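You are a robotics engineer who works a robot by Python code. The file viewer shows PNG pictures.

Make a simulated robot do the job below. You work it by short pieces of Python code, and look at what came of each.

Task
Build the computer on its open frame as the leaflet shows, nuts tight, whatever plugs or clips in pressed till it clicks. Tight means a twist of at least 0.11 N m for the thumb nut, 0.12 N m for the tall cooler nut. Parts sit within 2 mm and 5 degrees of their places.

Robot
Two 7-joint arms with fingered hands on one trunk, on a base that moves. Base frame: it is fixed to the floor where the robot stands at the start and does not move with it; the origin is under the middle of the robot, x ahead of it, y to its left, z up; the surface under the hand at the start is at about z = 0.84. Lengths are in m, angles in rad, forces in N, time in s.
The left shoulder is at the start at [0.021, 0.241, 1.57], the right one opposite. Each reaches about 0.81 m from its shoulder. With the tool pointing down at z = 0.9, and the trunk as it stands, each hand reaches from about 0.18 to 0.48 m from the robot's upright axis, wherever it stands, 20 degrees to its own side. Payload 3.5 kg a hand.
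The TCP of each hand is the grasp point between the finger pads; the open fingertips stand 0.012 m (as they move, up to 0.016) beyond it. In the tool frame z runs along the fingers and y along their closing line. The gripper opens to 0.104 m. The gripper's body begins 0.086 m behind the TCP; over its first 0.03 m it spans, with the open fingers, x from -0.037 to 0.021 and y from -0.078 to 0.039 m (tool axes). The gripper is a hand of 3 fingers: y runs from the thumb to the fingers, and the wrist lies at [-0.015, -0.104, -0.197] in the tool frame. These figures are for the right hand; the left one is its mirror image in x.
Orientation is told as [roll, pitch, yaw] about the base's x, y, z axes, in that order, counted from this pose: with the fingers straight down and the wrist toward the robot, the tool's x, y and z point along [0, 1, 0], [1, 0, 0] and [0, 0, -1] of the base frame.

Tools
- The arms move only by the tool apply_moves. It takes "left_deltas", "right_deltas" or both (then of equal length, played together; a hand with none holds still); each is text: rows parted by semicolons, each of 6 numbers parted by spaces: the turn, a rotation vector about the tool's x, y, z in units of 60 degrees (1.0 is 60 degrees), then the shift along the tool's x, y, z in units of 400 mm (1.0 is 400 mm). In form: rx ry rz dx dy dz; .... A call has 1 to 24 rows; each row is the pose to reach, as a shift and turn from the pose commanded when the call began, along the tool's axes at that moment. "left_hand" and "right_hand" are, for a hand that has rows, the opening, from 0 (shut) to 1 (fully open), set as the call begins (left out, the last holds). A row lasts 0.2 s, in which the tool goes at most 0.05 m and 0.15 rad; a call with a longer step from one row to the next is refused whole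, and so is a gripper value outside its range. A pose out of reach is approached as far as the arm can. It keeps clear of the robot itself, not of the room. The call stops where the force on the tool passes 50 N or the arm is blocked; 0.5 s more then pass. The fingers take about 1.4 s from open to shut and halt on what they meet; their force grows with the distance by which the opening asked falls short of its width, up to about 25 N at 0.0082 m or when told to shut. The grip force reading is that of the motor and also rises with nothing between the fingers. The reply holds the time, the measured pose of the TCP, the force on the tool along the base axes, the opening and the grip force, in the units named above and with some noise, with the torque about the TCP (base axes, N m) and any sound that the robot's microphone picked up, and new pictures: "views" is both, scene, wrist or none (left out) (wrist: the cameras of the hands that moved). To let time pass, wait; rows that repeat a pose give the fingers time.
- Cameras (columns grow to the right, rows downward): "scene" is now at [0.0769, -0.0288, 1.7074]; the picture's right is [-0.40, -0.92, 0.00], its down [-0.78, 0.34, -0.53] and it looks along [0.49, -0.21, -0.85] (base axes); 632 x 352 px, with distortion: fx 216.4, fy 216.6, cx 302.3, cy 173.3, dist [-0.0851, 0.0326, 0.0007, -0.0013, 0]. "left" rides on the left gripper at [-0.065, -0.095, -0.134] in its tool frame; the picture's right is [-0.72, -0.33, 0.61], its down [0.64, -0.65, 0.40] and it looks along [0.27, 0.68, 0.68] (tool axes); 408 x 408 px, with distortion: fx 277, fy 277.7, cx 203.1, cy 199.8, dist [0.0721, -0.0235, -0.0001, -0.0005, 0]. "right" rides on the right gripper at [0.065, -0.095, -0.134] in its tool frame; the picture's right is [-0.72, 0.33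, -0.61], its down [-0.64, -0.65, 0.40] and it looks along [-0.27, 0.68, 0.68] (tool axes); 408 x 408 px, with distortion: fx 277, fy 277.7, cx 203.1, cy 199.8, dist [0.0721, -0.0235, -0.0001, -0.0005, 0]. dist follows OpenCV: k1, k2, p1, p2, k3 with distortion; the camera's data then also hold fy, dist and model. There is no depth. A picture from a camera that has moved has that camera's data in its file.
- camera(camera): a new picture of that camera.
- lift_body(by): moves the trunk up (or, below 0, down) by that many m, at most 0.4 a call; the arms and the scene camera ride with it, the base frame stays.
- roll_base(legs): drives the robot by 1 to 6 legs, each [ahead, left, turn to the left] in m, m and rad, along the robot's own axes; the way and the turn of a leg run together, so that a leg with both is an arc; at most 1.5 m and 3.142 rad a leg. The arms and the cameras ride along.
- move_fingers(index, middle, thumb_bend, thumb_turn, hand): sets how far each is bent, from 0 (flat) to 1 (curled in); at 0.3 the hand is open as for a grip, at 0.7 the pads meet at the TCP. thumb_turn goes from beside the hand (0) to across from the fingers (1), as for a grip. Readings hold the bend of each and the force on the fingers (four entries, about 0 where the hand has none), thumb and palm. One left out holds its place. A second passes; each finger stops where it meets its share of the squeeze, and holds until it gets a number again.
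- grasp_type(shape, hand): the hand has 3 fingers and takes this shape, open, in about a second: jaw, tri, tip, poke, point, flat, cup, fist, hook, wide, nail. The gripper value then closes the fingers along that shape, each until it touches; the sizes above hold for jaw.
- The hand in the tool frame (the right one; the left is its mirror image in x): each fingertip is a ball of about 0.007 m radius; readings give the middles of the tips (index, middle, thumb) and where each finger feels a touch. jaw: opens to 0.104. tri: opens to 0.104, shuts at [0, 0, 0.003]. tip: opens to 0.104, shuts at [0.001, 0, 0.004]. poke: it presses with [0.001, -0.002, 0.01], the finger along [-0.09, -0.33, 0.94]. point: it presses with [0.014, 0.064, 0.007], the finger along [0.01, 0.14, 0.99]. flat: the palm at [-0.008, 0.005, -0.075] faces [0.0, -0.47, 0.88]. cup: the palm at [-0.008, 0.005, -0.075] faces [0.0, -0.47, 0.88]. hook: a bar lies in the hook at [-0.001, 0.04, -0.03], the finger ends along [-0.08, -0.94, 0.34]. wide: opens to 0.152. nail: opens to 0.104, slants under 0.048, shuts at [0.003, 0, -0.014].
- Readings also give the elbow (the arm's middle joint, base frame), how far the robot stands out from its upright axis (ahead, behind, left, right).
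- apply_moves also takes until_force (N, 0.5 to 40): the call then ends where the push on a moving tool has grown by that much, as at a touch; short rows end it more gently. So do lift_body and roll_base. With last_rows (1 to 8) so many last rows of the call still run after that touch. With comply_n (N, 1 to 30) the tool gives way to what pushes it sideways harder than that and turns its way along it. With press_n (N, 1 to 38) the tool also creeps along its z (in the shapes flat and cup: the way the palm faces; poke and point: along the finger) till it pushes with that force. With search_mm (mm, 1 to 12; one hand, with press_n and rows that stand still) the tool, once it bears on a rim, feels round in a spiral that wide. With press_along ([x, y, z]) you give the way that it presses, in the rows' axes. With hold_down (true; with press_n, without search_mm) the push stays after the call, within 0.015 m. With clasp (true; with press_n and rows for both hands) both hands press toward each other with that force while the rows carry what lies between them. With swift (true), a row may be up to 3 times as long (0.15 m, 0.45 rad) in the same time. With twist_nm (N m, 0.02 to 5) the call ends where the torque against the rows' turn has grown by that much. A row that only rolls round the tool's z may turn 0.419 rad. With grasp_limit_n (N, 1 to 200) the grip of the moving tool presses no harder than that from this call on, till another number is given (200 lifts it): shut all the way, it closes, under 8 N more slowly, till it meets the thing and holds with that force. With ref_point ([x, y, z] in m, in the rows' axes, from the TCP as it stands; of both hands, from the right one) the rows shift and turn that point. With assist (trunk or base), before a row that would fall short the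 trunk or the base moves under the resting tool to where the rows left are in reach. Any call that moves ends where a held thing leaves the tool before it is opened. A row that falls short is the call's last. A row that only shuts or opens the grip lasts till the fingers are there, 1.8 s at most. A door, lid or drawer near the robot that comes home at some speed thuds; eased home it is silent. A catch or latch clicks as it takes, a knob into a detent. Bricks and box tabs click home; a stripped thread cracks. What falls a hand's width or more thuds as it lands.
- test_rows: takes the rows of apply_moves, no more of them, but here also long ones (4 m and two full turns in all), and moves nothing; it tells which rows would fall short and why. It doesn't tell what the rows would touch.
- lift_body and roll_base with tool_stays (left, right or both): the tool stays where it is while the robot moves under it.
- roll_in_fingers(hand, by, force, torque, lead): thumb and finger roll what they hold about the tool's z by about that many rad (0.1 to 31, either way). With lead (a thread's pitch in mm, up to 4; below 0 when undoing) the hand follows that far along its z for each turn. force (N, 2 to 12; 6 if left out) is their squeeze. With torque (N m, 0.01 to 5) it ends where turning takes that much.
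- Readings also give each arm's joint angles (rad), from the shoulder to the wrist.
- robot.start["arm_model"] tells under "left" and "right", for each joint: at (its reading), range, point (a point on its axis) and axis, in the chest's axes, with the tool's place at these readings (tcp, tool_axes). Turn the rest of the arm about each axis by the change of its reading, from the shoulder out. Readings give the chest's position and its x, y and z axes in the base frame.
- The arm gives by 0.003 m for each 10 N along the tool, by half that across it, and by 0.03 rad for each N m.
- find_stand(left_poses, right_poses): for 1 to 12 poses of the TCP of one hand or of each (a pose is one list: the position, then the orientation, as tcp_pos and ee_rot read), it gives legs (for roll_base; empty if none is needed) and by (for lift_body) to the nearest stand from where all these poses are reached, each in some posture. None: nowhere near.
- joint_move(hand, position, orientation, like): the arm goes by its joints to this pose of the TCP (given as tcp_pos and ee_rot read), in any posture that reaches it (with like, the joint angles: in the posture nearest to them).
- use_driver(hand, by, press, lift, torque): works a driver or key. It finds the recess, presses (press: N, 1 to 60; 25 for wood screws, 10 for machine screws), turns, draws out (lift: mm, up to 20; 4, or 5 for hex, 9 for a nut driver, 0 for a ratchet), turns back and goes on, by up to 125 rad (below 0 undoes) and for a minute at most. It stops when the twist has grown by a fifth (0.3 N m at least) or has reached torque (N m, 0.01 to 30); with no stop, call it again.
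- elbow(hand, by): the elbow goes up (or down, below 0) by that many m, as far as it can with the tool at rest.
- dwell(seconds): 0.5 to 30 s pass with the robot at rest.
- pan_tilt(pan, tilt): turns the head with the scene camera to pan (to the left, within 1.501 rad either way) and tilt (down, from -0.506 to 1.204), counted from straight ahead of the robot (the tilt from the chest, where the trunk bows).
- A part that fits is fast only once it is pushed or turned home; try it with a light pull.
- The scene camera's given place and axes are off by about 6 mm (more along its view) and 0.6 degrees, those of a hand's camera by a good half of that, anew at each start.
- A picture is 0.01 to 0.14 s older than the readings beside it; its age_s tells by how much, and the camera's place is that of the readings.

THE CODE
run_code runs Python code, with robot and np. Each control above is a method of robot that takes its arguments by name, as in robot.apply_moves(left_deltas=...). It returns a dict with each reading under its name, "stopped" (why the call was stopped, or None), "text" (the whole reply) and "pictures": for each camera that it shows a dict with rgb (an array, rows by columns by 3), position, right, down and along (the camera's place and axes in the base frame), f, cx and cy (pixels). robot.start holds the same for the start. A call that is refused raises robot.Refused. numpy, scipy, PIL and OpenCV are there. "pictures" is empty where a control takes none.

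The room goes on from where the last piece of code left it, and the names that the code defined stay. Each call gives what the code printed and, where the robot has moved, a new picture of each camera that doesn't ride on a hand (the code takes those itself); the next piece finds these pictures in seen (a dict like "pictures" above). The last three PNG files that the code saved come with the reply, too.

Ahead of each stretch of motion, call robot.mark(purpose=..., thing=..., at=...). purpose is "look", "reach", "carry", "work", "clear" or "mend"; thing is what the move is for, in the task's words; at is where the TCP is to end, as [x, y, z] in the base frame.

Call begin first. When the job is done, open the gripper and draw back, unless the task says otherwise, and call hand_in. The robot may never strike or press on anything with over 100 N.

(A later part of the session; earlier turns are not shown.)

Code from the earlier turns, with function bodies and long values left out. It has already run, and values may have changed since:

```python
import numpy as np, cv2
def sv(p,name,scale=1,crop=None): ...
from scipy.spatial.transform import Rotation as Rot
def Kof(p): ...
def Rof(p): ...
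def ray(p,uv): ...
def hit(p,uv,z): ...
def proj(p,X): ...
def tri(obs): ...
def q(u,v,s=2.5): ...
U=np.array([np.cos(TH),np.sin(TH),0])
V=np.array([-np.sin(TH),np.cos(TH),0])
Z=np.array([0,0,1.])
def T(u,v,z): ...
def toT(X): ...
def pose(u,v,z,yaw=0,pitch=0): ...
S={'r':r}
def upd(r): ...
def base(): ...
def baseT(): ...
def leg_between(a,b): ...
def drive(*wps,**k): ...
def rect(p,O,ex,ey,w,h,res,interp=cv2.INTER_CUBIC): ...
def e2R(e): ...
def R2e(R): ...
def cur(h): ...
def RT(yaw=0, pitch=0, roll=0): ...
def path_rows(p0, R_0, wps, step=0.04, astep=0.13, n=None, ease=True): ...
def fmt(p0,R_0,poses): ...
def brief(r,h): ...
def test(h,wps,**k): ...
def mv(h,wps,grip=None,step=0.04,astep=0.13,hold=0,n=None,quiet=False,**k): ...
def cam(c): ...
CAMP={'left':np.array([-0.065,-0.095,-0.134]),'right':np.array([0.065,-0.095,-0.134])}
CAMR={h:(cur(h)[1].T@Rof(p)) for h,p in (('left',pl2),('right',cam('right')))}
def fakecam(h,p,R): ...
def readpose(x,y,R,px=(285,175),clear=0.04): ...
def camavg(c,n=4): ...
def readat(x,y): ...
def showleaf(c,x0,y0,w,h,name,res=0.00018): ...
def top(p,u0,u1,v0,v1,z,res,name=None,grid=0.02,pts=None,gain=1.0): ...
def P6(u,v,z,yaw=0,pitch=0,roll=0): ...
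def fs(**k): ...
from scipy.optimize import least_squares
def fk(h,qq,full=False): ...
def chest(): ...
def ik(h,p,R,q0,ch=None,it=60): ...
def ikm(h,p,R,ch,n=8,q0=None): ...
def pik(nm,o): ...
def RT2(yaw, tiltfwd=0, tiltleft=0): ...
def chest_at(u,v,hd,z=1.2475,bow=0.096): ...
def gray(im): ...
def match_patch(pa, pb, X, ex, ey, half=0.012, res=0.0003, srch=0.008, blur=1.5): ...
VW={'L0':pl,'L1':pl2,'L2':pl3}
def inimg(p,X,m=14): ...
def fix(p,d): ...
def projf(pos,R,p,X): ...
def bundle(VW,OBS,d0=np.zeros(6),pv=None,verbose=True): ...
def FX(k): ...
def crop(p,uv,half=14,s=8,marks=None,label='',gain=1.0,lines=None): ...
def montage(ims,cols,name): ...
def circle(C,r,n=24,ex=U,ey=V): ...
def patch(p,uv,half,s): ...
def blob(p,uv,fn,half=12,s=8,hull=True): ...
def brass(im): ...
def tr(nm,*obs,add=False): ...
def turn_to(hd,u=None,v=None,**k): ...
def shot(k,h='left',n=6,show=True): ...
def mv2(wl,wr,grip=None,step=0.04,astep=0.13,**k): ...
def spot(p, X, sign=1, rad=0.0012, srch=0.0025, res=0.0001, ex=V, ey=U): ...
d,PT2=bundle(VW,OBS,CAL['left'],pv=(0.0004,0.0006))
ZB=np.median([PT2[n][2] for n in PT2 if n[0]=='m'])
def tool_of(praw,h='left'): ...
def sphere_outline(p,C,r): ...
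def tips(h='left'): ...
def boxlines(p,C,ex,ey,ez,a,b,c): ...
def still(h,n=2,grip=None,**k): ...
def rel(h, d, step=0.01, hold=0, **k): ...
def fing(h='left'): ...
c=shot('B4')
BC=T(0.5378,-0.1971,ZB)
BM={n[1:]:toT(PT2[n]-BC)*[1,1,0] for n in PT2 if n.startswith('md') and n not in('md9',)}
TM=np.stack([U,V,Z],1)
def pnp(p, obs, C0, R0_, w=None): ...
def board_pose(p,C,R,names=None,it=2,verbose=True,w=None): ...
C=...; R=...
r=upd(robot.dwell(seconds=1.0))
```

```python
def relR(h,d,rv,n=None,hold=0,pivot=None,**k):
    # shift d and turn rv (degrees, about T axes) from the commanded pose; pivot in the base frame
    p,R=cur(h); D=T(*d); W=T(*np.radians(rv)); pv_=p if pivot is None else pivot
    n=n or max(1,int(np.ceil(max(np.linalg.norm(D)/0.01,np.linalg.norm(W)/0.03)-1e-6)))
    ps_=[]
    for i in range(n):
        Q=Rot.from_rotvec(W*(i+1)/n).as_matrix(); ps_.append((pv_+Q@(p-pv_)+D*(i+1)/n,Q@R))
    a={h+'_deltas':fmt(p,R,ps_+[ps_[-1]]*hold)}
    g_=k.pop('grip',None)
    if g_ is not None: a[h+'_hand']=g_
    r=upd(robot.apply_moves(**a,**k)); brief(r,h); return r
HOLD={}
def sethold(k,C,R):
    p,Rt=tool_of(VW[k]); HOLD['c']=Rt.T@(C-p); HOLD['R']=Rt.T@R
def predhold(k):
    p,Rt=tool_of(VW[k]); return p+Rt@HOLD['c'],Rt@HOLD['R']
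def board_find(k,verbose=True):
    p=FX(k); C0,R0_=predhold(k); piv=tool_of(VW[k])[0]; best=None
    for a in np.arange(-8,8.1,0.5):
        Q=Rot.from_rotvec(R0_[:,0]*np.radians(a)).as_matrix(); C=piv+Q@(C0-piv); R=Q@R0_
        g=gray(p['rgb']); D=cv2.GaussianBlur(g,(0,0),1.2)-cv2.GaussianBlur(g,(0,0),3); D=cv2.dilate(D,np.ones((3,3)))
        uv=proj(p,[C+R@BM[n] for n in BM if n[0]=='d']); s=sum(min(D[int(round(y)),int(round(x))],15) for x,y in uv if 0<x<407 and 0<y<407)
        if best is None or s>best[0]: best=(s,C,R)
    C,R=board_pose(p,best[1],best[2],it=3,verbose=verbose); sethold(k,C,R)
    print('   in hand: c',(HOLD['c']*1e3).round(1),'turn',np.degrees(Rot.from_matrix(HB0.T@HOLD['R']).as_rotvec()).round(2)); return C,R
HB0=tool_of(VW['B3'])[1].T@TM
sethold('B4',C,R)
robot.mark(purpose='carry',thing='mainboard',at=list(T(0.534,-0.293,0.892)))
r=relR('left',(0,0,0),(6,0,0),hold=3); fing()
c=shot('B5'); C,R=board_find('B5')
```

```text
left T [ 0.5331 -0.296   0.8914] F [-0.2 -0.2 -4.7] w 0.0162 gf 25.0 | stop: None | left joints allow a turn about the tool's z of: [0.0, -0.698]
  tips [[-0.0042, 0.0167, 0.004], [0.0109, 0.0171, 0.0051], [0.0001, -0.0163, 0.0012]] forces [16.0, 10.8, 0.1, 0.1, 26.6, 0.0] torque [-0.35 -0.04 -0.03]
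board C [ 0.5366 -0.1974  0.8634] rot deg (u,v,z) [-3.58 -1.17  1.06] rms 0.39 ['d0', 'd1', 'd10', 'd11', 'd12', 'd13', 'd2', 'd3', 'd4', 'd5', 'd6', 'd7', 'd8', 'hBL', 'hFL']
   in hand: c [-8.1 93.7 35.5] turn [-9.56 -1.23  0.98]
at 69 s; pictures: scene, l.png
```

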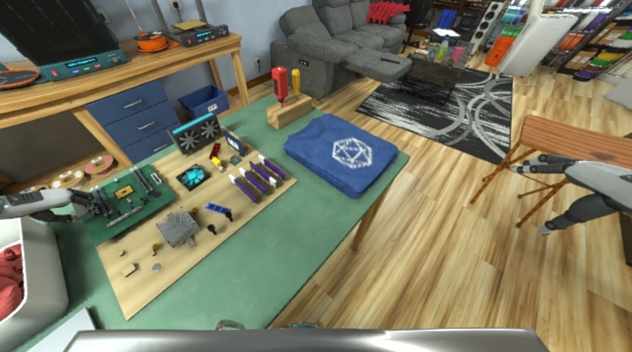

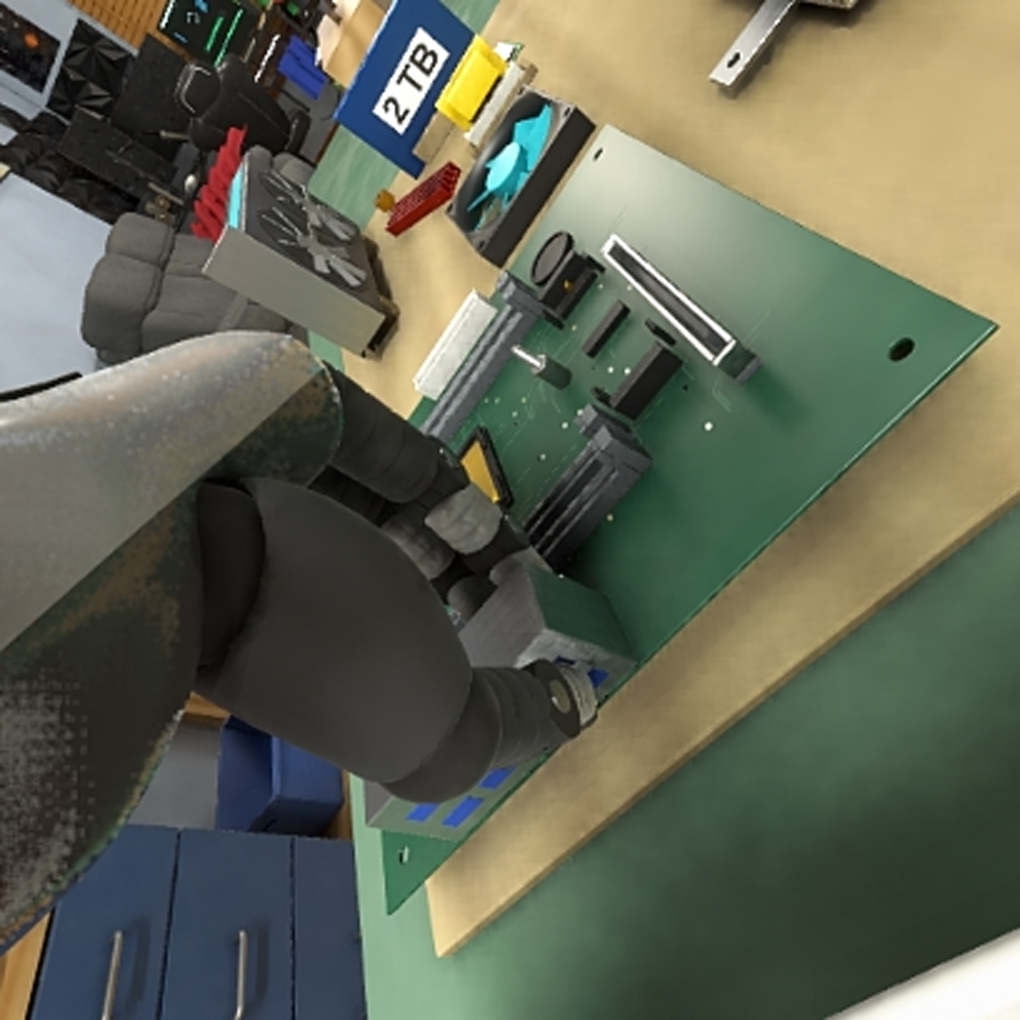

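```python
r=relR('left',(0,0,0.005),(4,0,0),hold=3); fing()
c=shot('B6',show=False); C,R=board_find('B6')
r=upd(robot.dwell(seconds=2.0)); brief(r,'left'); fing()
c=shot('B7'); C,R=board_find('B7')
```

```text
left T [ 0.5333 -0.2957  0.8975] F [-0.3  0.1 -5.6] w 0.0159 gf 25.0 | stop: None | left joints allow a turn about the tool's z of: [0.0, -0.698]
  tips [[-0.0103, 0.0146, 0.004], [0.0109, 0.0171, 0.0051], [0.0012, -0.0172, 0.003]] forces [14.8, 12.0, 0.0, 0.0, 26.6, 0.0] torque [-0.37 -0.03  0.02]
Traceback (most recent call last):
  File "code45", line 25, in board_find
    C,R=board_pose(p,best[1],best[2],it=3,verbose=verbose); sethold(k,C,R)
        ~~~~~~~~~~^^^^^^^^^^^^^^^^^^^^^^^^^^^^^^^^^^^^^^^^
  File "code44", line 24, in board_pose
    C,R,e=pnp(p,obs,C,R,w)
          ~~~^^^^^^^^^^^^^
  File "code44", line 12, in pnp
    s=least_squares(f,np.zeros(6),loss='soft_l1',f_scale=0.3,x_scale=0.001)
  File "code44", line 10, in f
    e=(projf(p['position'],Rc,p,C0+x[:3]+m@(Rot.from_rotvec(x[3:]).as_matrix()@R0_).T)-uv).ravel()
                                         ~^~~~~~~~~~~~~~~~~~~~~~~~~~~~~~~~~~~~~~~~~~~
ValueError: matmul: Input operand 1 has a mismatch in its core dimension 0, with gufunc signature (n?,k),(k,m?)->(n?,m?) (size 3 is different from 0)
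at 71 s; pictures: scene
```

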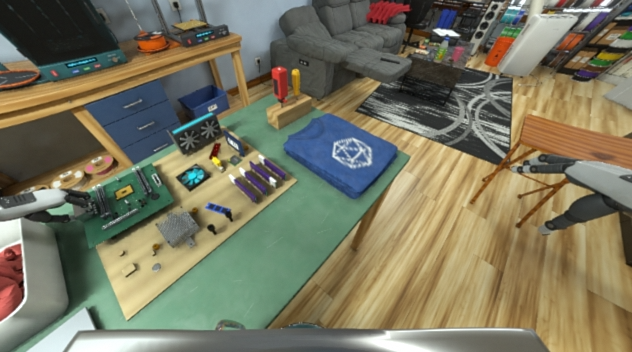

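```python
sv(VW['B6'],'a.png',2.5)
c=shot('B7'); print(np.abs(VW['B7']['rgb'].astype(float)-VW['B6']['rgb']).mean())
```

```text
3.1318523324362424
at 71 s; pictures: a.png, l.png
```

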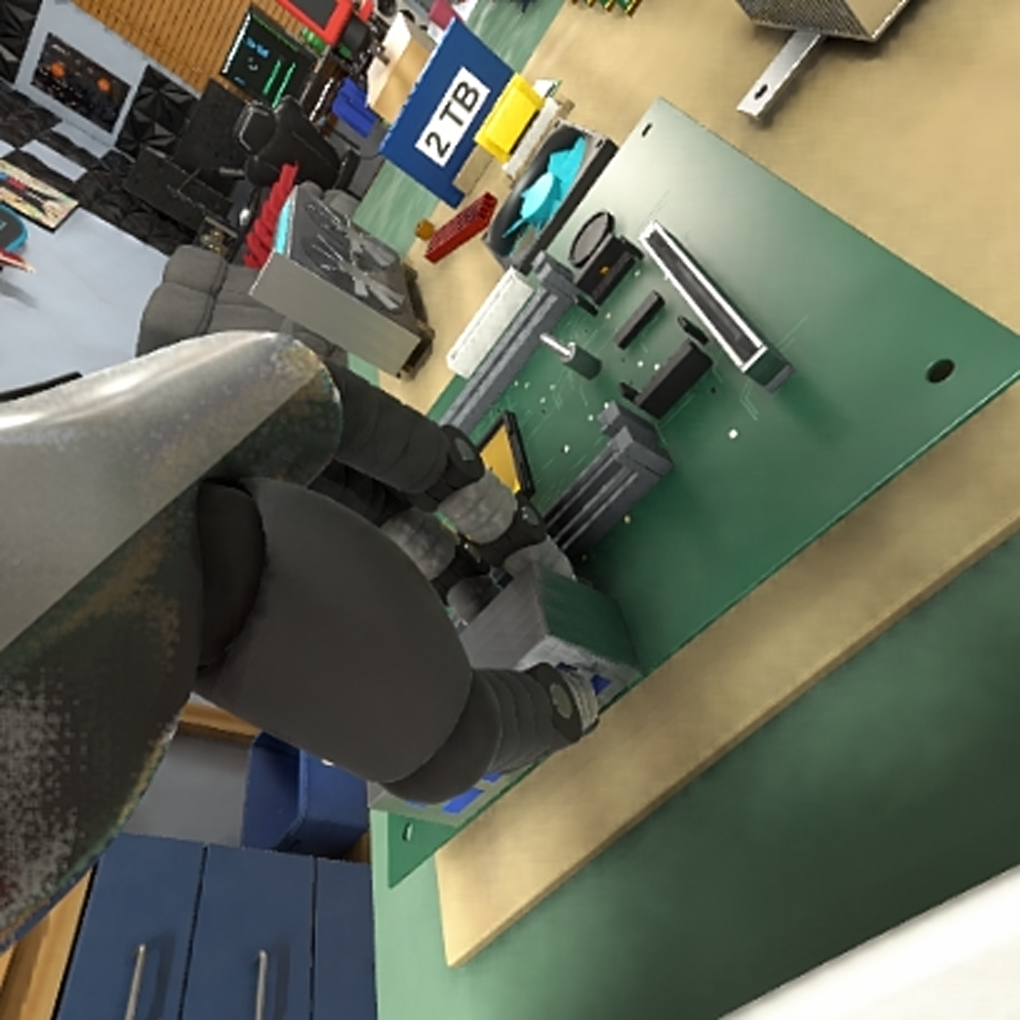

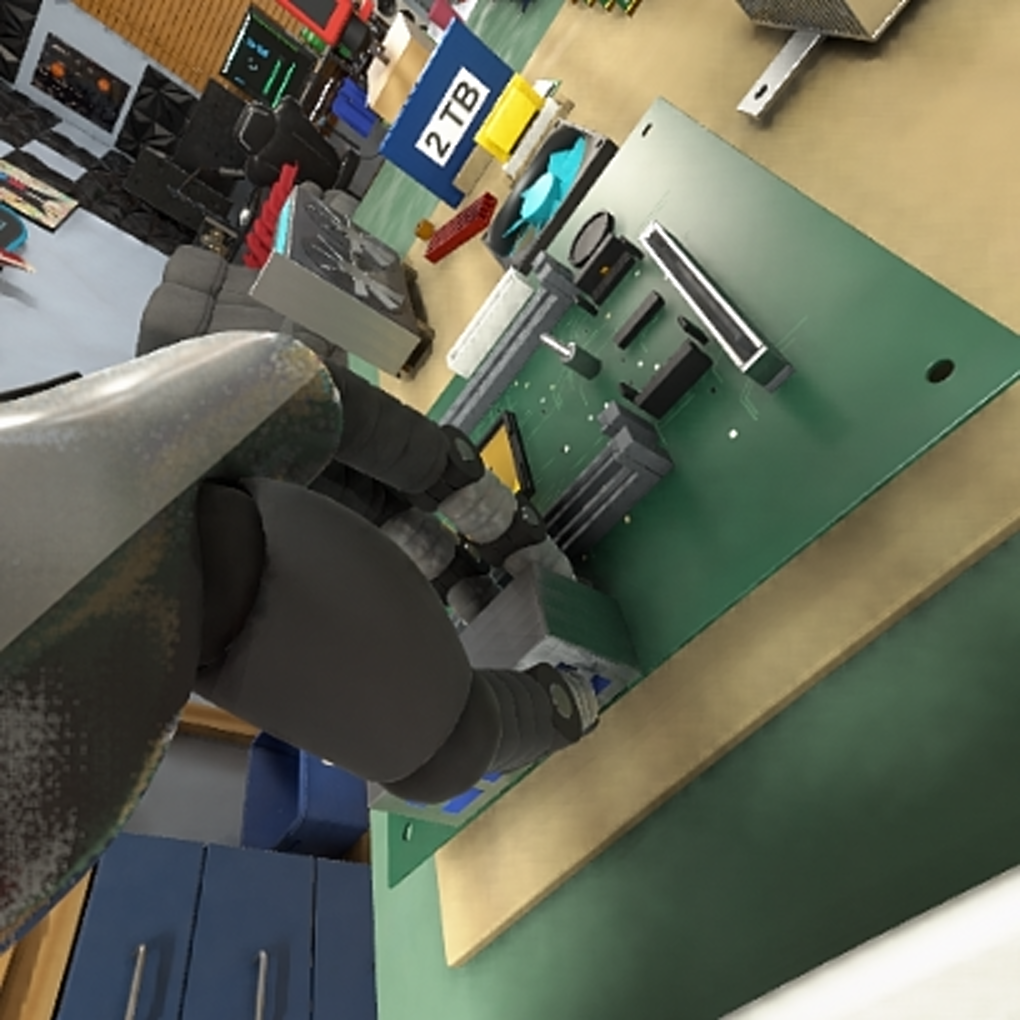

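```python
def board_manual(k,uvs):
    p=FX(k); C0,R0_=predhold(k); C,R,e=pnp(p,[(BM[n],q(*uv)) for n,uv in zip(('hFL','hFR','hBL','d1'),uvs) if uv],C0,R0_)
    C,R=board_pose(p,C,R); sethold(k,C,R); print('   in hand: c',(HOLD['c']*1e3).round(1),'turn',np.degrees(Rot.from_matrix(HB0.T@HOLD['R']).as_rotvec()).round(2)); return C,R
C,R=board_manual('B7',[(939,371),(647,130),(407,831),(733,434)])
print([toT(C+R@np.array([a,b,0])).round(4).tolist() for a,b in [(-.11,-.11),(.11,-.11),(.11,.11),(-.11,.11)]])
r=upd(robot.dwell(seconds=2.0)); brief(r,'left'); fing()
c=shot('B8',show=False); C,R=board_find('B8')
print([l for l in r['text'].split('\n') if 'touch' in l])
```

```text
board C [ 0.5456 -0.2002  0.8733] rot deg (u,v,z) [-1.5  -1.24 -3.95] rms 0.13 ['d0', 'd1', 'd10', 'd11', 'd12', 'd13', 'd2', 'd3', 'd4', 'd5', 'd6', 'd7', 'd8', 'hBL']
   in hand: c [-18.1  91.1  37.3] turn [-11.39  -1.89  -3.97]
[[0.4283, -0.3024, 0.8736], [0.6477, -0.3174, 0.8785], [0.6629, -0.098, 0.873], [0.4435, -0.083, 0.868]]
left T [ 0.5334 -0.2954  0.8975] F [ 0.6 -0.1 -5.9] w 0.0162 gf 24.7 | stop: None | 
  tips [[-0.0072, 0.0164, 0.0036], [0.0118, 0.0155, 0.0045], [-0.0009, -0.0171, 0.0032]] forces [16.8, 9.4, 0.1, 0.0, 26.1, 0.0] torque [-0.36 -0.06  0.02]
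board C [ 0.5452 -0.2049  0.8624] rot deg (u,v,z) [-8.95 -1.16 -4.44] rms 0.0 ['d3', 'hBL', 'hBR']
   in hand: c [-19.5  84.6  47.1] turn [-18.87  -1.79  -4.5 ]
['left_touch: [[-0.0061, 0.0123, 0.0029], [0.0109, 0.0127, 0.0036], [-0.0011, -0.0129, 0.0025]]']
at 73 s; pictures: scene
```

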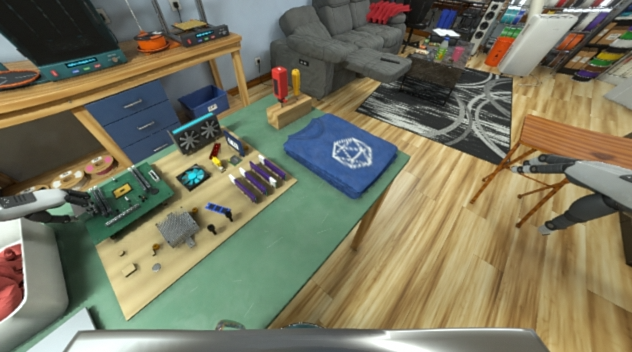

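```python
sv(VW['B8'],'a.png',2.5)
print(r['text'])
```

```text
time: 72.9
left_tcp_pos: [0.4043, -0.4564, 0.8975]
left_ee_rot: [0.174, -0.166, 1.234]
left_wrist_force: [0.5, -0.3, -5.9]
left_mean force: [0.05, 0.01, -5.07]
left_ft_torque: [-0.36, 0.06, 0.02]
left_gripper_width: 0.0162
left_finger_force: 24.7
left_shape: jaw
left_bend: [0.63, 0.62, 0.62, 1.0]
left_finger forces: [16.8, 9.4, 0.1, 0.0, 26.1, 0.0]
left_fingertips: [[-0.0072, 0.0164, 0.0036], [0.0118, 0.0155, 0.0045], [-0.0009, -0.0171, 0.0032]]
left_touch: [[-0.0061, 0.0123, 0.0029], [0.0109, 0.0127, 0.0036], [-0.0011, -0.0129, 0.0025]]
left_joint angles: [-1.108, 1.838, 0.175, 1.016, 0.367, 0.894, 0.869]
left_elbow: [0.5821, -0.6694, 1.2474]
right_tcp_pos: [1.3866, -0.1055, 1.0694]
right_ee_rot: [-0.005, -0.347, 1.985]
right_wrist_force: [0.1, -0.7, 0.5]
right_mean force: [0.04, -0.16, -0.05]
right_ft_torque: [0.0, 0.03, 0.0]
right_gripper_width: 0.1036
right_finger_force: 0.1
right_shape: jaw
right_bend: [0.3, 0.3, 0.3, 0.97]
right_finger forces: [0.1, 0.0, 0.1, 0.0, 0.1, 0.1]
right_fingertips: [[0.0058, 0.0581, 0.0033], [-0.0106, 0.0592, 0.0039], [0.0001, -0.0589, 0.0026]]
right_joint angles: [-0.62, 0.756, 1.066, 2.485, 1.133, -1.133, 0.168]
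right_elbow: [1.5758, -0.4662, 1.0828]
trunk travel left (down, up): [-0.34, 0.414]
robot x, y, heading: [1.1249, -0.5904, 1.982]
stands out: [0.457, 0.24, 0.734, 0.537]
chest position: [1.1114, -0.5582, 1.2458]
chest axes: [[-0.3977, 0.9123, -0.0976], [-0.9167, -0.3996, -0.0004], [-0.0394, 0.0894, 0.9952]]
head pan, tilt: [-0.002, 0.85]
at 73 s; pictures: a.png
```

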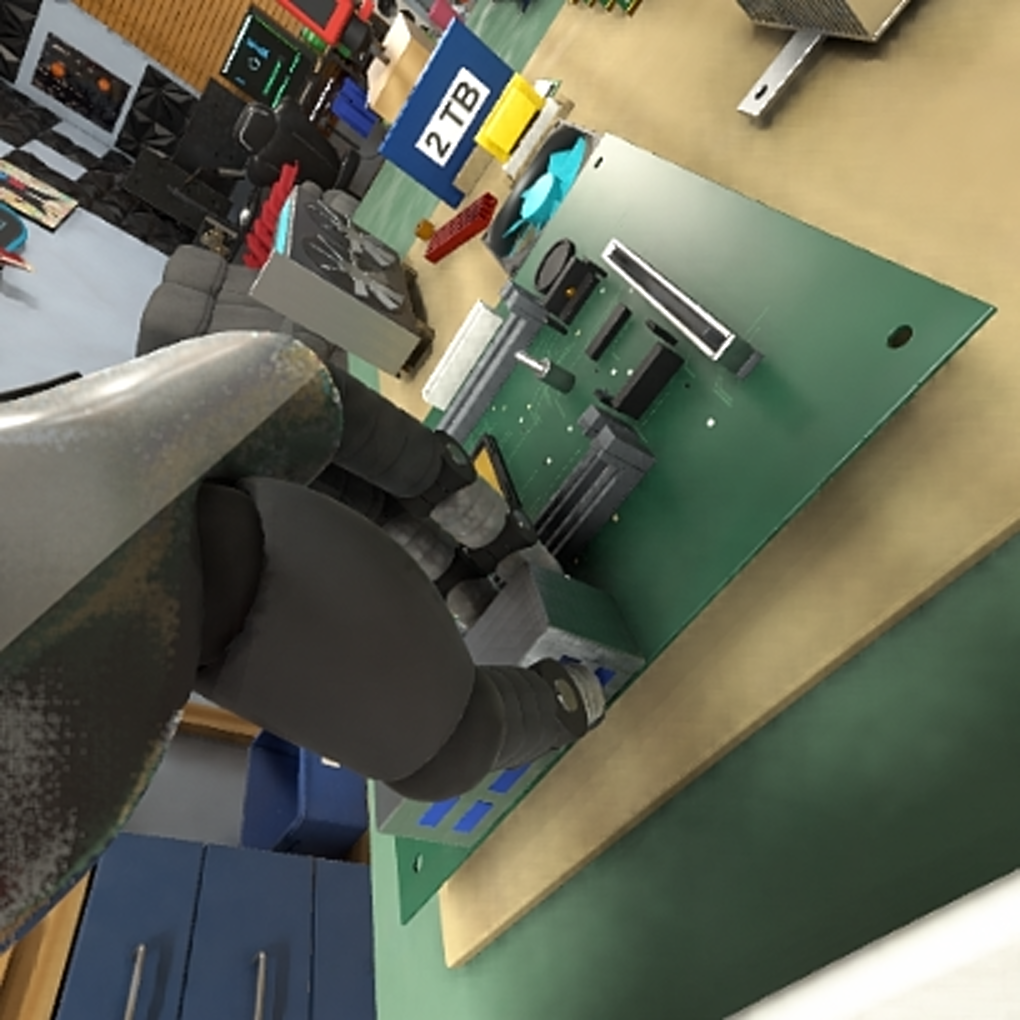

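```python
def board_find(k,verbose=True,rs=(5,4,7)):
    p=FX(k); C0,R0_=predhold(k); piv=tool_of(VW[k])[0]
    g=gray(p['rgb']); D=cv2.GaussianBlur(g,(0,0),1.0)-cv2.GaussianBlur(g,(0,0),2.5); D=cv2.GaussianBlur(np.clip(cv2.dilate(D,np.ones((3,3))),0,15),(0,0),1.0)
    M=np.array([BM[n] for n in BM if n[0]=='d']); X=C0+M@R0_.T-piv
    G=np.array(np.meshgrid(*[np.arange(-a,a+.1,0.5) for a in rs])).reshape(3,-1).T
    Q=Rot.from_rotvec(np.radians(G)@R0_.T).as_matrix(); uv=projf(p['position'],Rof(p),p,piv+np.einsum('nij,mj->nmi',Q,X))
    uv=np.clip(np.round(uv).astype(int),0,407); s=D[uv[...,1],uv[...,0]].sum(1); i=s.argmax()
    C,R=board_pose(p,piv+Q[i]@(C0-piv),Q[i]@R0_,it=3,verbose=verbose); sethold(k,C,R)
    print('   in hand: c',(HOLD['c']*1e3).round(1),'turn',np.degrees(Rot.from_matrix(HB0.T@HOLD['R']).as_rotvec()).round(2)); return C,R
C,R=board_manual('B7',[(939,371),(647,130),(407,831),(733,434)])
C,R=board_manual('B8',[(899,336),(599,162),(418,863),(711,422)])
for i in range(4):
    r=upd(robot.dwell(seconds=0.5)); print(r['time'],r['left_fingertips'],r['left_finger forces'])
    VW['t']=cam('left'); C,R=board_find('t')
```

```text
board C [ 0.5456 -0.2002  0.8733] rot deg (u,v,z) [-1.5  -1.24 -3.95] rms 0.13 ['d0', 'd1', 'd10', 'd11', 'd12', 'd13', 'd2', 'd3', 'd4', 'd5', 'd6', 'd7', 'd8', 'hBL']
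   in hand: c [-18.1  91.1  37.3] turn [-11.39  -1.89  -3.97]
board C [ 0.5358 -0.1993  0.874 ] rot deg (u,v,z) [-0.96 -2.87  2.15] rms 0.41 ['d0', 'd1', 'd10', 'd11', 'd12', 'd13', 'd2', 'd3', 'd5', 'd6', 'd7', 'd8', 'hBL', 'hFL']
   in hand: c [-8.4 92.1 38.4] turn [-10.9   -2.93   2.25]
73.4 [[-0.0072, 0.0164, 0.0036], [0.0118, 0.0155, 0.0045], [-0.0009, -0.0171, 0.0032]] [16.8, 9.3, 0.0, 0.0, 26.3, 0.0]
board C [ 0.5359 -0.1991  0.874 ] rot deg (u,v,z) [-0.96 -2.84  2.16] rms 0.41 ['d0', 'd1', 'd10', 'd11', 'd12', 'd13', 'd2', 'd3', 'd5', 'd6', 'd7', 'd8', 'hBL', 'hFL']
   in hand: c [-8.4 92.1 38.4] turn [-10.9   -2.9    2.25]
73.9 [[-0.0061, 0.0159, 0.0041], [0.0118, 0.0155, 0.0045], [-0.0016, -0.0171, 0.0027]] [16.4, 10.3, 0.0, 0.0, 26.6, 0.0]
board C [ 0.5349 -0.1989  0.8746] rot deg (u,v,z) [-0.53 -2.43  2.64] rms 0.43 ['d0', 'd1', 'd10', 'd11', 'd12', 'd13', 'd2', 'd3', 'd4', 'd5', 'd6', 'd7', 'd8', 'hBL', 'hFL']
   in hand: c [-7.3 92.5 38. ] turn [-10.47  -2.46   2.7 ]
74.4 [[-0.0061, 0.0159, 0.0041], [0.0112, 0.0155, 0.0038], [-0.003, -0.0167, 0.0031]] [15.6, 9.5, 0.1, 0.1, 25.1, 0.0]
board C [ 0.5309 -0.1988  0.8754] rot deg (u,v,z) [ 0.23 -3.54  5.23] rms 0.43 ['d0', 'd1', 'd10', 'd11', 'd12', 'd13', 'd2', 'd3', 'd4', 'd5', 'd6', 'd7', 'd8', 'hBL', 'hFL', 'hFR']
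   in hand: c [-3.3 92.7 38. ] turn [-9.73 -3.31  5.36]
74.9 [[-0.0059, 0.0151, 0.0037], [0.0112, 0.0155, 0.0038], [-0.0013, -0.0179, 0.0026]] [15.4, 11.4, 0.0, 0.0, 26.6, 0.0]
board C [ 0.5332 -0.1991  0.8748] rot deg (u,v,z) [-0.3  -3.73  3.69] rms 0.47 ['d0', 'd1', 'd10', 'd11', 'd12', 'd13', 'd2', 'd3', 'd5', 'd6', 'd7', 'd8', 'hBL', 'hFL', 'hFR']
   in hand: c [-5.7 92.4 38.2] turn [-10.24  -3.63   3.85]
at 75 s; pictures: scene
```

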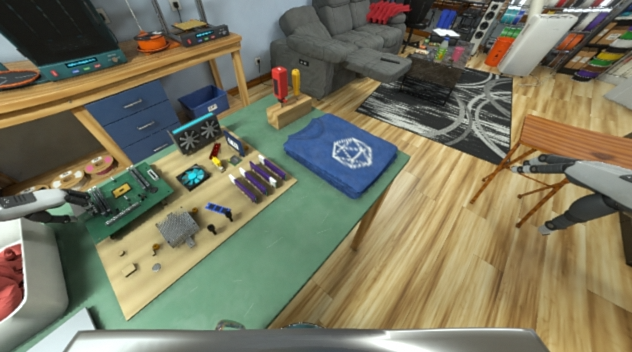

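```python
b=baseT()
def RG(yaw,pitch,tf): return Rot.from_rotvec(np.radians(tf)*V).as_matrix()@RT(yaw,pitch)
qn=S['r']['left_joint angles']
for tf in (0,12):
  for hd in (-47,-35):
    ch=chest_at(b[0],b[1],hd)
    pik(('L mat',hd,tf),ikm('left',T(0.527,-0.295,0.873),RG(90,-20,tf),ch,q0=qn))
    pik(('L frm',hd,tf),ikm('left',T(0.892,-0.625,0.878),RG(93,-20,tf),ch,q0=qn))
  for hd in (50,65):
    ch=chest_at(b[0],b[1],hd)
    pik(('R mat',hd,tf),ikm('right',T(0.527,-0.295,0.873),RG(90,-20,tf),ch))
    pik(('R frm',hd,tf),ikm('right',T(0.892,-0.625,0.878),RG(93,-20,tf),ch))
```

```text
('L mat', -47, 0) err 0.000 marg 0.63 j5 [ 1.3   1.23 -1.6   1.09 -1.74  1.38 -0.82] elb [ 0.76 -0.4   1.2 ]
('L frm', -47, 0) err 0.000 marg 0.47 j3 [ 0.22  2.07 -2.05  2.04 -0.53 -0.23 -1.93] elb [ 0.86 -0.51  1.36]
('L mat', -35, 0) err 0.000 marg 0.60 j5 [ 1.4   0.81 -1.66  0.77 -1.75  1.41 -0.94] elb [ 0.78 -0.38  1.18]
('L frm', -35, 0) err 0.000 marg 0.39 j3 [ 0.54  2.15 -1.81  2.13 -2.21  0.48 -0.43] elb [ 0.97 -0.6   1.37]
('R mat', 50, 0) err 0.000 marg 0.35 j3 [1.41 0.32 1.8  0.38 1.84 1.26 1.63] elb [ 0.77 -0.2   1.17]
('R frm', 50, 0) err 0.000 marg 0.26 j1 [ 1.19 -0.14 -0.93  0.63  0.78 -1.26 -0.13] elb [ 0.91 -0.32  1.13]
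('R mat', 65, 0) err 0.000 marg 0.78 j5 [ 0.64  1.15 -0.51  0.94  1.47 -1.23 -0.88] elb [ 0.73 -0.1   1.14]
('R frm', 65, 0) err 0.000 marg 0.60 j5 [ 1.01  0.33 -0.88  1.23  0.8  -1.41  0.14] elb [ 0.84 -0.32  1.08]
('L mat', -47, 12) err 0.000 marg 0.73 j5 [ 1.11  1.34 -1.42  1.38 -1.99  1.28 -0.55] elb [ 0.78 -0.44  1.2 ]
('L frm', -47, 12) err 0.000 marg 0.42 j3 [-0.38  1.89 -1.79  2.09 -0.87 -0.79 -1.38] elb [ 0.81 -0.49  1.31]
('L mat', -35, 12) err 0.000 marg 0.70 j5 [ 1.36  0.97 -1.64  1.15 -1.97  1.3  -0.62] elb [ 0.79 -0.43  1.19]
('L frm', -35, 12) err 0.000 marg 0.32 j3 [-0.17  2.07 -1.57  2.2  -0.47 -0.53 -1.95] elb [ 0.89 -0.56  1.36]
('R mat', 50, 12) err 0.000 marg 0.87 j5 [ 1.    0.85 -0.83  0.98  1.16 -1.13 -0.76] elb [ 0.76 -0.07  1.13]
('R frm', 50, 12) err 0.000 marg 0.24 j1 [ 1.13 -0.16 -0.97  0.78  0.52 -1.32 -0.  ] elb [ 0.92 -0.32  1.11]
('R mat', 65, 12) err 0.000 marg 1.01 j5 [ 0.38  1.28 -0.43  1.27  1.34 -1.   -0.64] elb [ 0.74 -0.06  1.16]
('R frm', 65, 12) err 0.000 marg 0.48 j5 [ 0.95  0.25 -0.84  1.3   0.49 -1.53  0.16] elb [ 0.87 -0.32  1.06]
at 75 s; pictures: none, as the robot has not moved
```

```python
robot.mark(purpose='mend',thing='mainboard',at=list(T(0.533,-0.295,0.881)))
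r=relR('left',(0,0,-0.006),(-3,3,-3),n=3)
r=relR('left',(0,0.001,-0.011),(-6.5,0,0),n=5,until_force=8); fing()
r=upd(robot.dwell(seconds=0.5)); print(r['left_mean force'])
c=shot('B9'); C,R=board_find('B9',rs=(11,5,7))
```

```text
left T [ 0.5338 -0.2958  0.89  ] F [ 0.5 -0.5 -5.1] w 0.0172 gf 25.3 | stop: None | left joints allow a turn about the tool's z of: [0.0, -0.698]
left T [ 0.5341 -0.2956  0.8793] F [ 1.7 -0.6 -0.4] w 0.016 gf 24.6 | stop: None | left joints allow a turn about the tool's z of: [0.0, -0.698]
  tips [[-0.0045, 0.0135, 0.0038], [0.0103, 0.0132, 0.0029], [-0.0008, -0.0189, 0.0031]] forces [15.3, 9.0, 0.1, 0.1, 24.3, 0.1] torque [ 0.01 -0.03 -0.01]
[1.72, -0.68, 0.01]
board C [ 0.5374 -0.2009  0.8572] rot deg (u,v,z) [-0.09  0.33 -0.03] rms 0.15 ['d0', 'd1', 'd10', 'd11', 'd12', 'd13', 'd2', 'd3', 'd4', 'd5', 'd6', 'd7', 'd8', 'hBL', 'hFL']
   in hand: c [-2.4 94.7 22.8] turn [-1.21 -2.5   3.39]
at 78 s; pictures: scene, l.png
```

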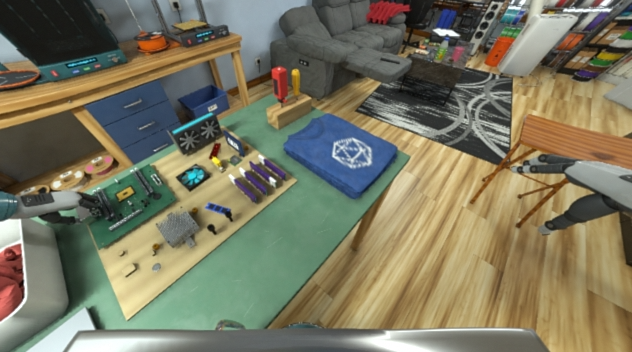

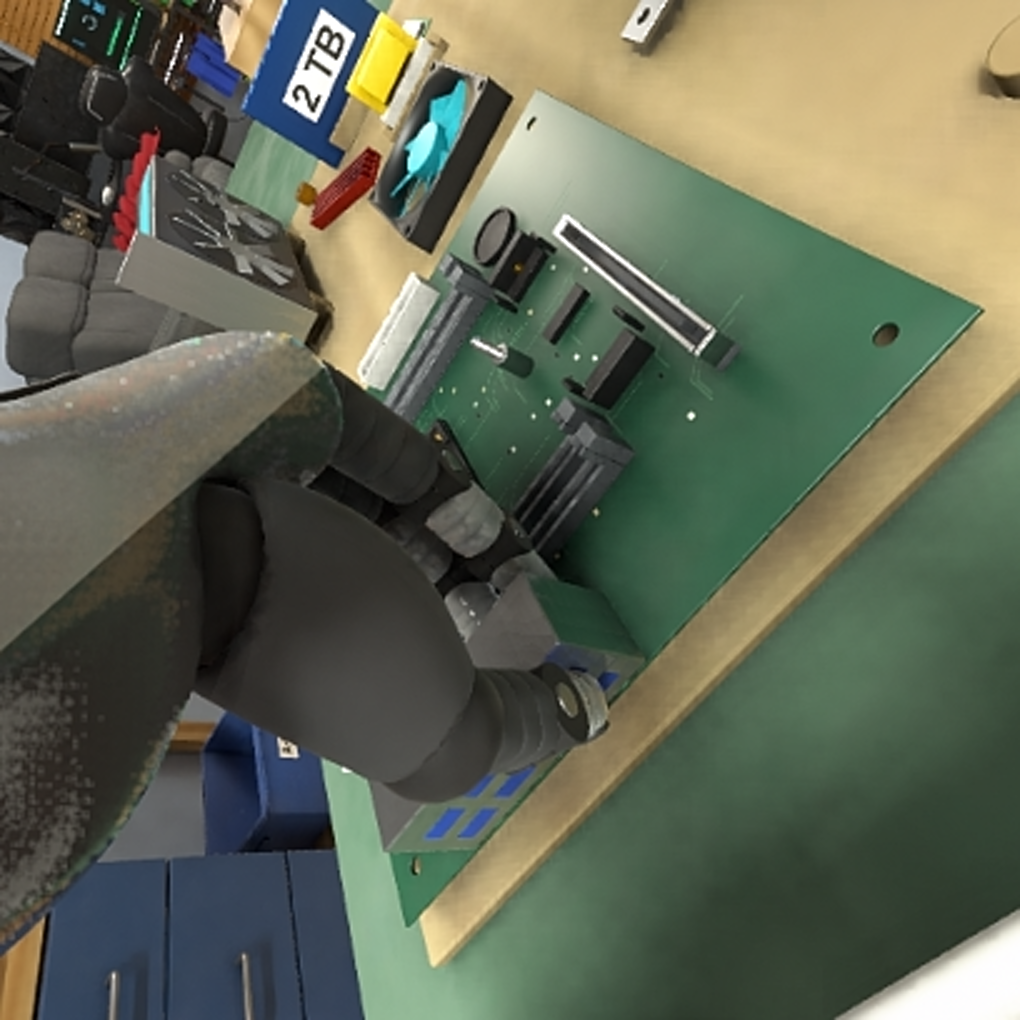

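```python
def height(p,uvbot,uvtop,zb):
    B=hit(p,uvbot,zb); d=ray(p,uvtop)[0]; o=p['position']; t=((B-o)[:2]@d[:2])/(d[:2]@d[:2]); return toT(B),toT(o+t*d)
print(height(FX('B9'),q(645,657),q(557,648),0.8572),height(FX('B3'),(145+779/7,195+478/7),(145+550/7,195+425/7),0.8572))
robot.mark(purpose='mend',thing='mainboard',at=list(T(0.527,-0.2995,0.93)))
r=still('left',1,grip=0.46)
wps=[(T(0.535,-0.295,0.925),RG(-90,0,10)),(T(0.54,-0.297,0.945),RG(-30,0,8)),(T(0.535,-0.298,0.945),RG(30,-10,8)),(T(0.527,-0.2995,0.925),RG(90,-20,10))]
test('left',wps+[(T(0.527,-0.2995,0.875),RG(90,-20,10))],astep=0.145)
```

```text
(array([ 0.5469, -0.3097,  0.8572]), array([ 0.5455, -0.3109,  0.8866])) (array([ 0.5468, -0.3081,  0.8572]), array([ 0.5467, -0.3081,  0.8869]))
left T [ 0.5334 -0.2926  0.8793] F [-0.6 -1.   0.5] w 0.048 gf 0.0 | stop: None | left joints allow a turn about the tool's z of: [0.175, -0.698]
test left 24 every row is in reach
left fingertips at the last pose, as now bent (base frame): [[0.379, -0.482, 0.861], [0.395, -0.488, 0.859], [0.408, -0.43, 0.883]]
at 81 s; pictures: scene
```

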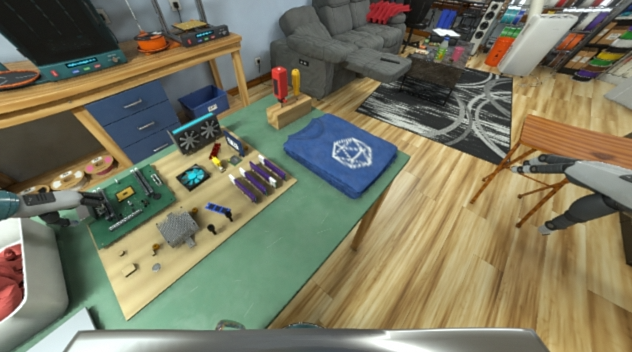

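```python
r=mv('left',wps,astep=0.14); print(r['left_joint angles'],toT(r['left_elbow']))
c=shot('B10')
BC2=T(0.5374,-0.2009,0.8572)
C,R=board_pose(c,BC2,TM)
crop(c,(204,204),204,2.5,marks=proj(c,[BC2+TM@m for m in BM.values()]),lines=boxlines(c,T(0.507,-0.299,0.872),U,V,Z,0.08,0.022,0.03)).save('l.png')
test('left',[(T(0.527,-0.2995,0.876),RG(90,-20,10))],step=0.012)
```

```text
left T [ 0.526  -0.3009  0.9239] F [ 0.3  1.  -0.2] w 0.048 gf 0.0 | stop: None | left joints allow a turn about the tool's z of: [1.745, -1.047]
   err mm [-1.  -1.4 -1.1] deg 0.28
[0.438, 1.187, -0.267, 1.412, 0.871, -1.688, 2.344] [ 0.7993 -0.4468  1.1406]
board C [ 0.537  -0.1998  0.8556] rot deg (u,v,z) [ 4.66 -3.62  0.51] rms 0.66 ['d1', 'd14', 'hFL']
test left 4 every row is in reach
left fingertips at the last pose, as now bent (base frame): [[0.381, -0.481, 0.864], [0.396, -0.487, 0.862], [0.409, -0.429, 0.885]]
at 86 s; pictures: scene, l.png
```

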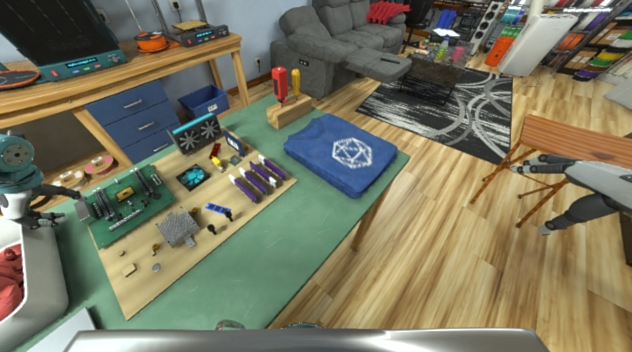

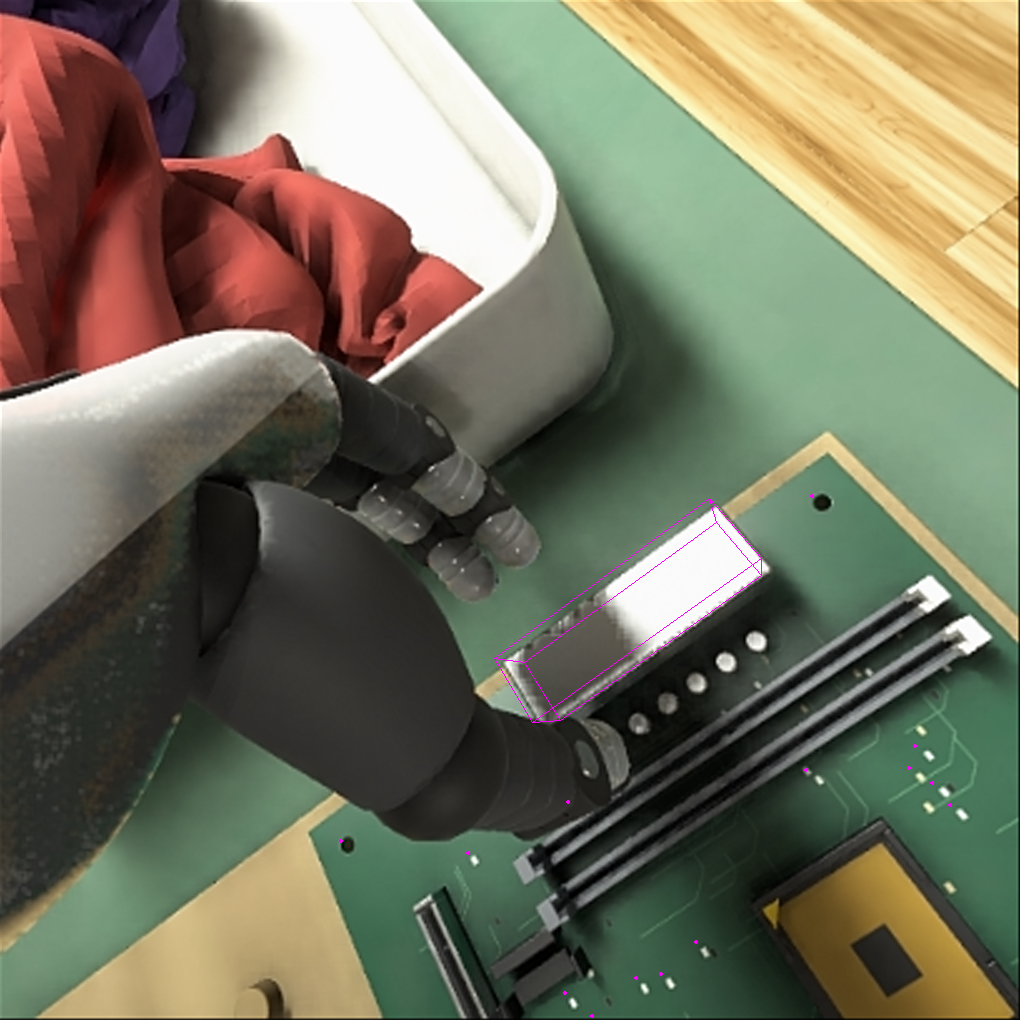

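```python
C,R,e=pnp(c,[(BM[n],q(*uv)) for n,uv in dict(hFL=(347,845),hBL=(822,502),d1=(474,860),d3=(670,983),d14=(819,779),d15=(921,731)).items()],BC2,TM)
C,R=board_pose(c,C,R)
for k,uv in dict(B1=(474,946),B2=(445,938),B3=(412,949),B4=(441,947),B9=(437,966),B10=(828,432)).items(): print(k,toT(hit(FX(k),q(*uv),0.846)))
X,e=tri([(FX(k),q(*uv)) for k,uv in dict(B1=(474,946),B3=(412,949),B9=(437,966),B10=(828,432)).items()]); print(toT(X),e)
tr('peg',('M1',q(805,638)),('B10',q(257,1002)))
```

```text
board C [ 0.5366 -0.198   0.8577] rot deg (u,v,z) [ 0.55 -0.08 -0.2 ] rms 0.4 ['d1', 'd14', 'd15', 'd16', 'd17', 'd18', 'd2', 'hBL', 'hFL']
B1 [ 0.421  -0.3167  0.846 ]
B2 [ 0.4199 -0.3174  0.846 ]
B3 [ 0.4227 -0.3203  0.846 ]
B4 [ 0.4222 -0.3193  0.846 ]
B9 [ 0.4237 -0.3202  0.846 ]
B10 [ 0.4189 -0.3156  0.846 ]
[ 0.4172 -0.3169  0.8413] [array([0.5, 2.3]), array([ 0. , -2.1]), array([-0.4, -0.9]), array([ 0.1, -0.4])]
peg [ 0.6927 -0.2731  0.8492] [[-0.5, 0.9], [0.2, 1.5]]
at 86 s; pictures: none, as the robot has not moved
```

```python
def camtool(h='left'): return tool_of(cam(h),h)
Rg=RG(90,-20,10); g=T(0.5265,-0.2965,0.876)
robot.mark(purpose='reach',thing='mainboard',at=list(g))
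r=mv('left',[(T(0.5265,-0.2965,0.91),Rg),(g,Rg)],step=0.012,until_force=4,hold=2); fing()
c=shot('B11'); print(toT(tool_of(VW['B11'])[0]),toT(tips()))
sethold('B11',C,R); C,R=board_find('B11',rs=(2,2,2))
```

```text
left T [ 0.5283 -0.2965  0.8779] F [ 0.8 -1.1 -0.9] w 0.048 gf 0.1 | stop: None | left joints allow a turn about the tool's z of: [1.571, -1.047]
   err mm [1.8 0.  1.9] deg 0.22
  tips [[-0.0067, 0.0311, 0.0043], [0.0112, 0.0311, 0.0024], [-0.0002, -0.0322, 0.0024]] forces [0.0, 0.0, 0.1, 0.0, 0.1, 0.1] torque [-0.01 -0.01  0.02]
[ 0.5297 -0.2969  0.8773] [[ 0.5192 -0.3242  0.8645]
 [ 0.5371 -0.3248  0.8632]
 [ 0.5296 -0.2654  0.8867]]
board C [ 0.5378 -0.199   0.859 ] rot deg (u,v,z) [ 1.93 -0.22 -0.13] rms 0.44 ['d1', 'd14', 'd15', 'd16', 'hBL', 'hFL']
   in hand: c [ 11.  -86.   49.6] turn [ -30.53   28.09 -174.92]
at 89 s; pictures: scene, l.png
```

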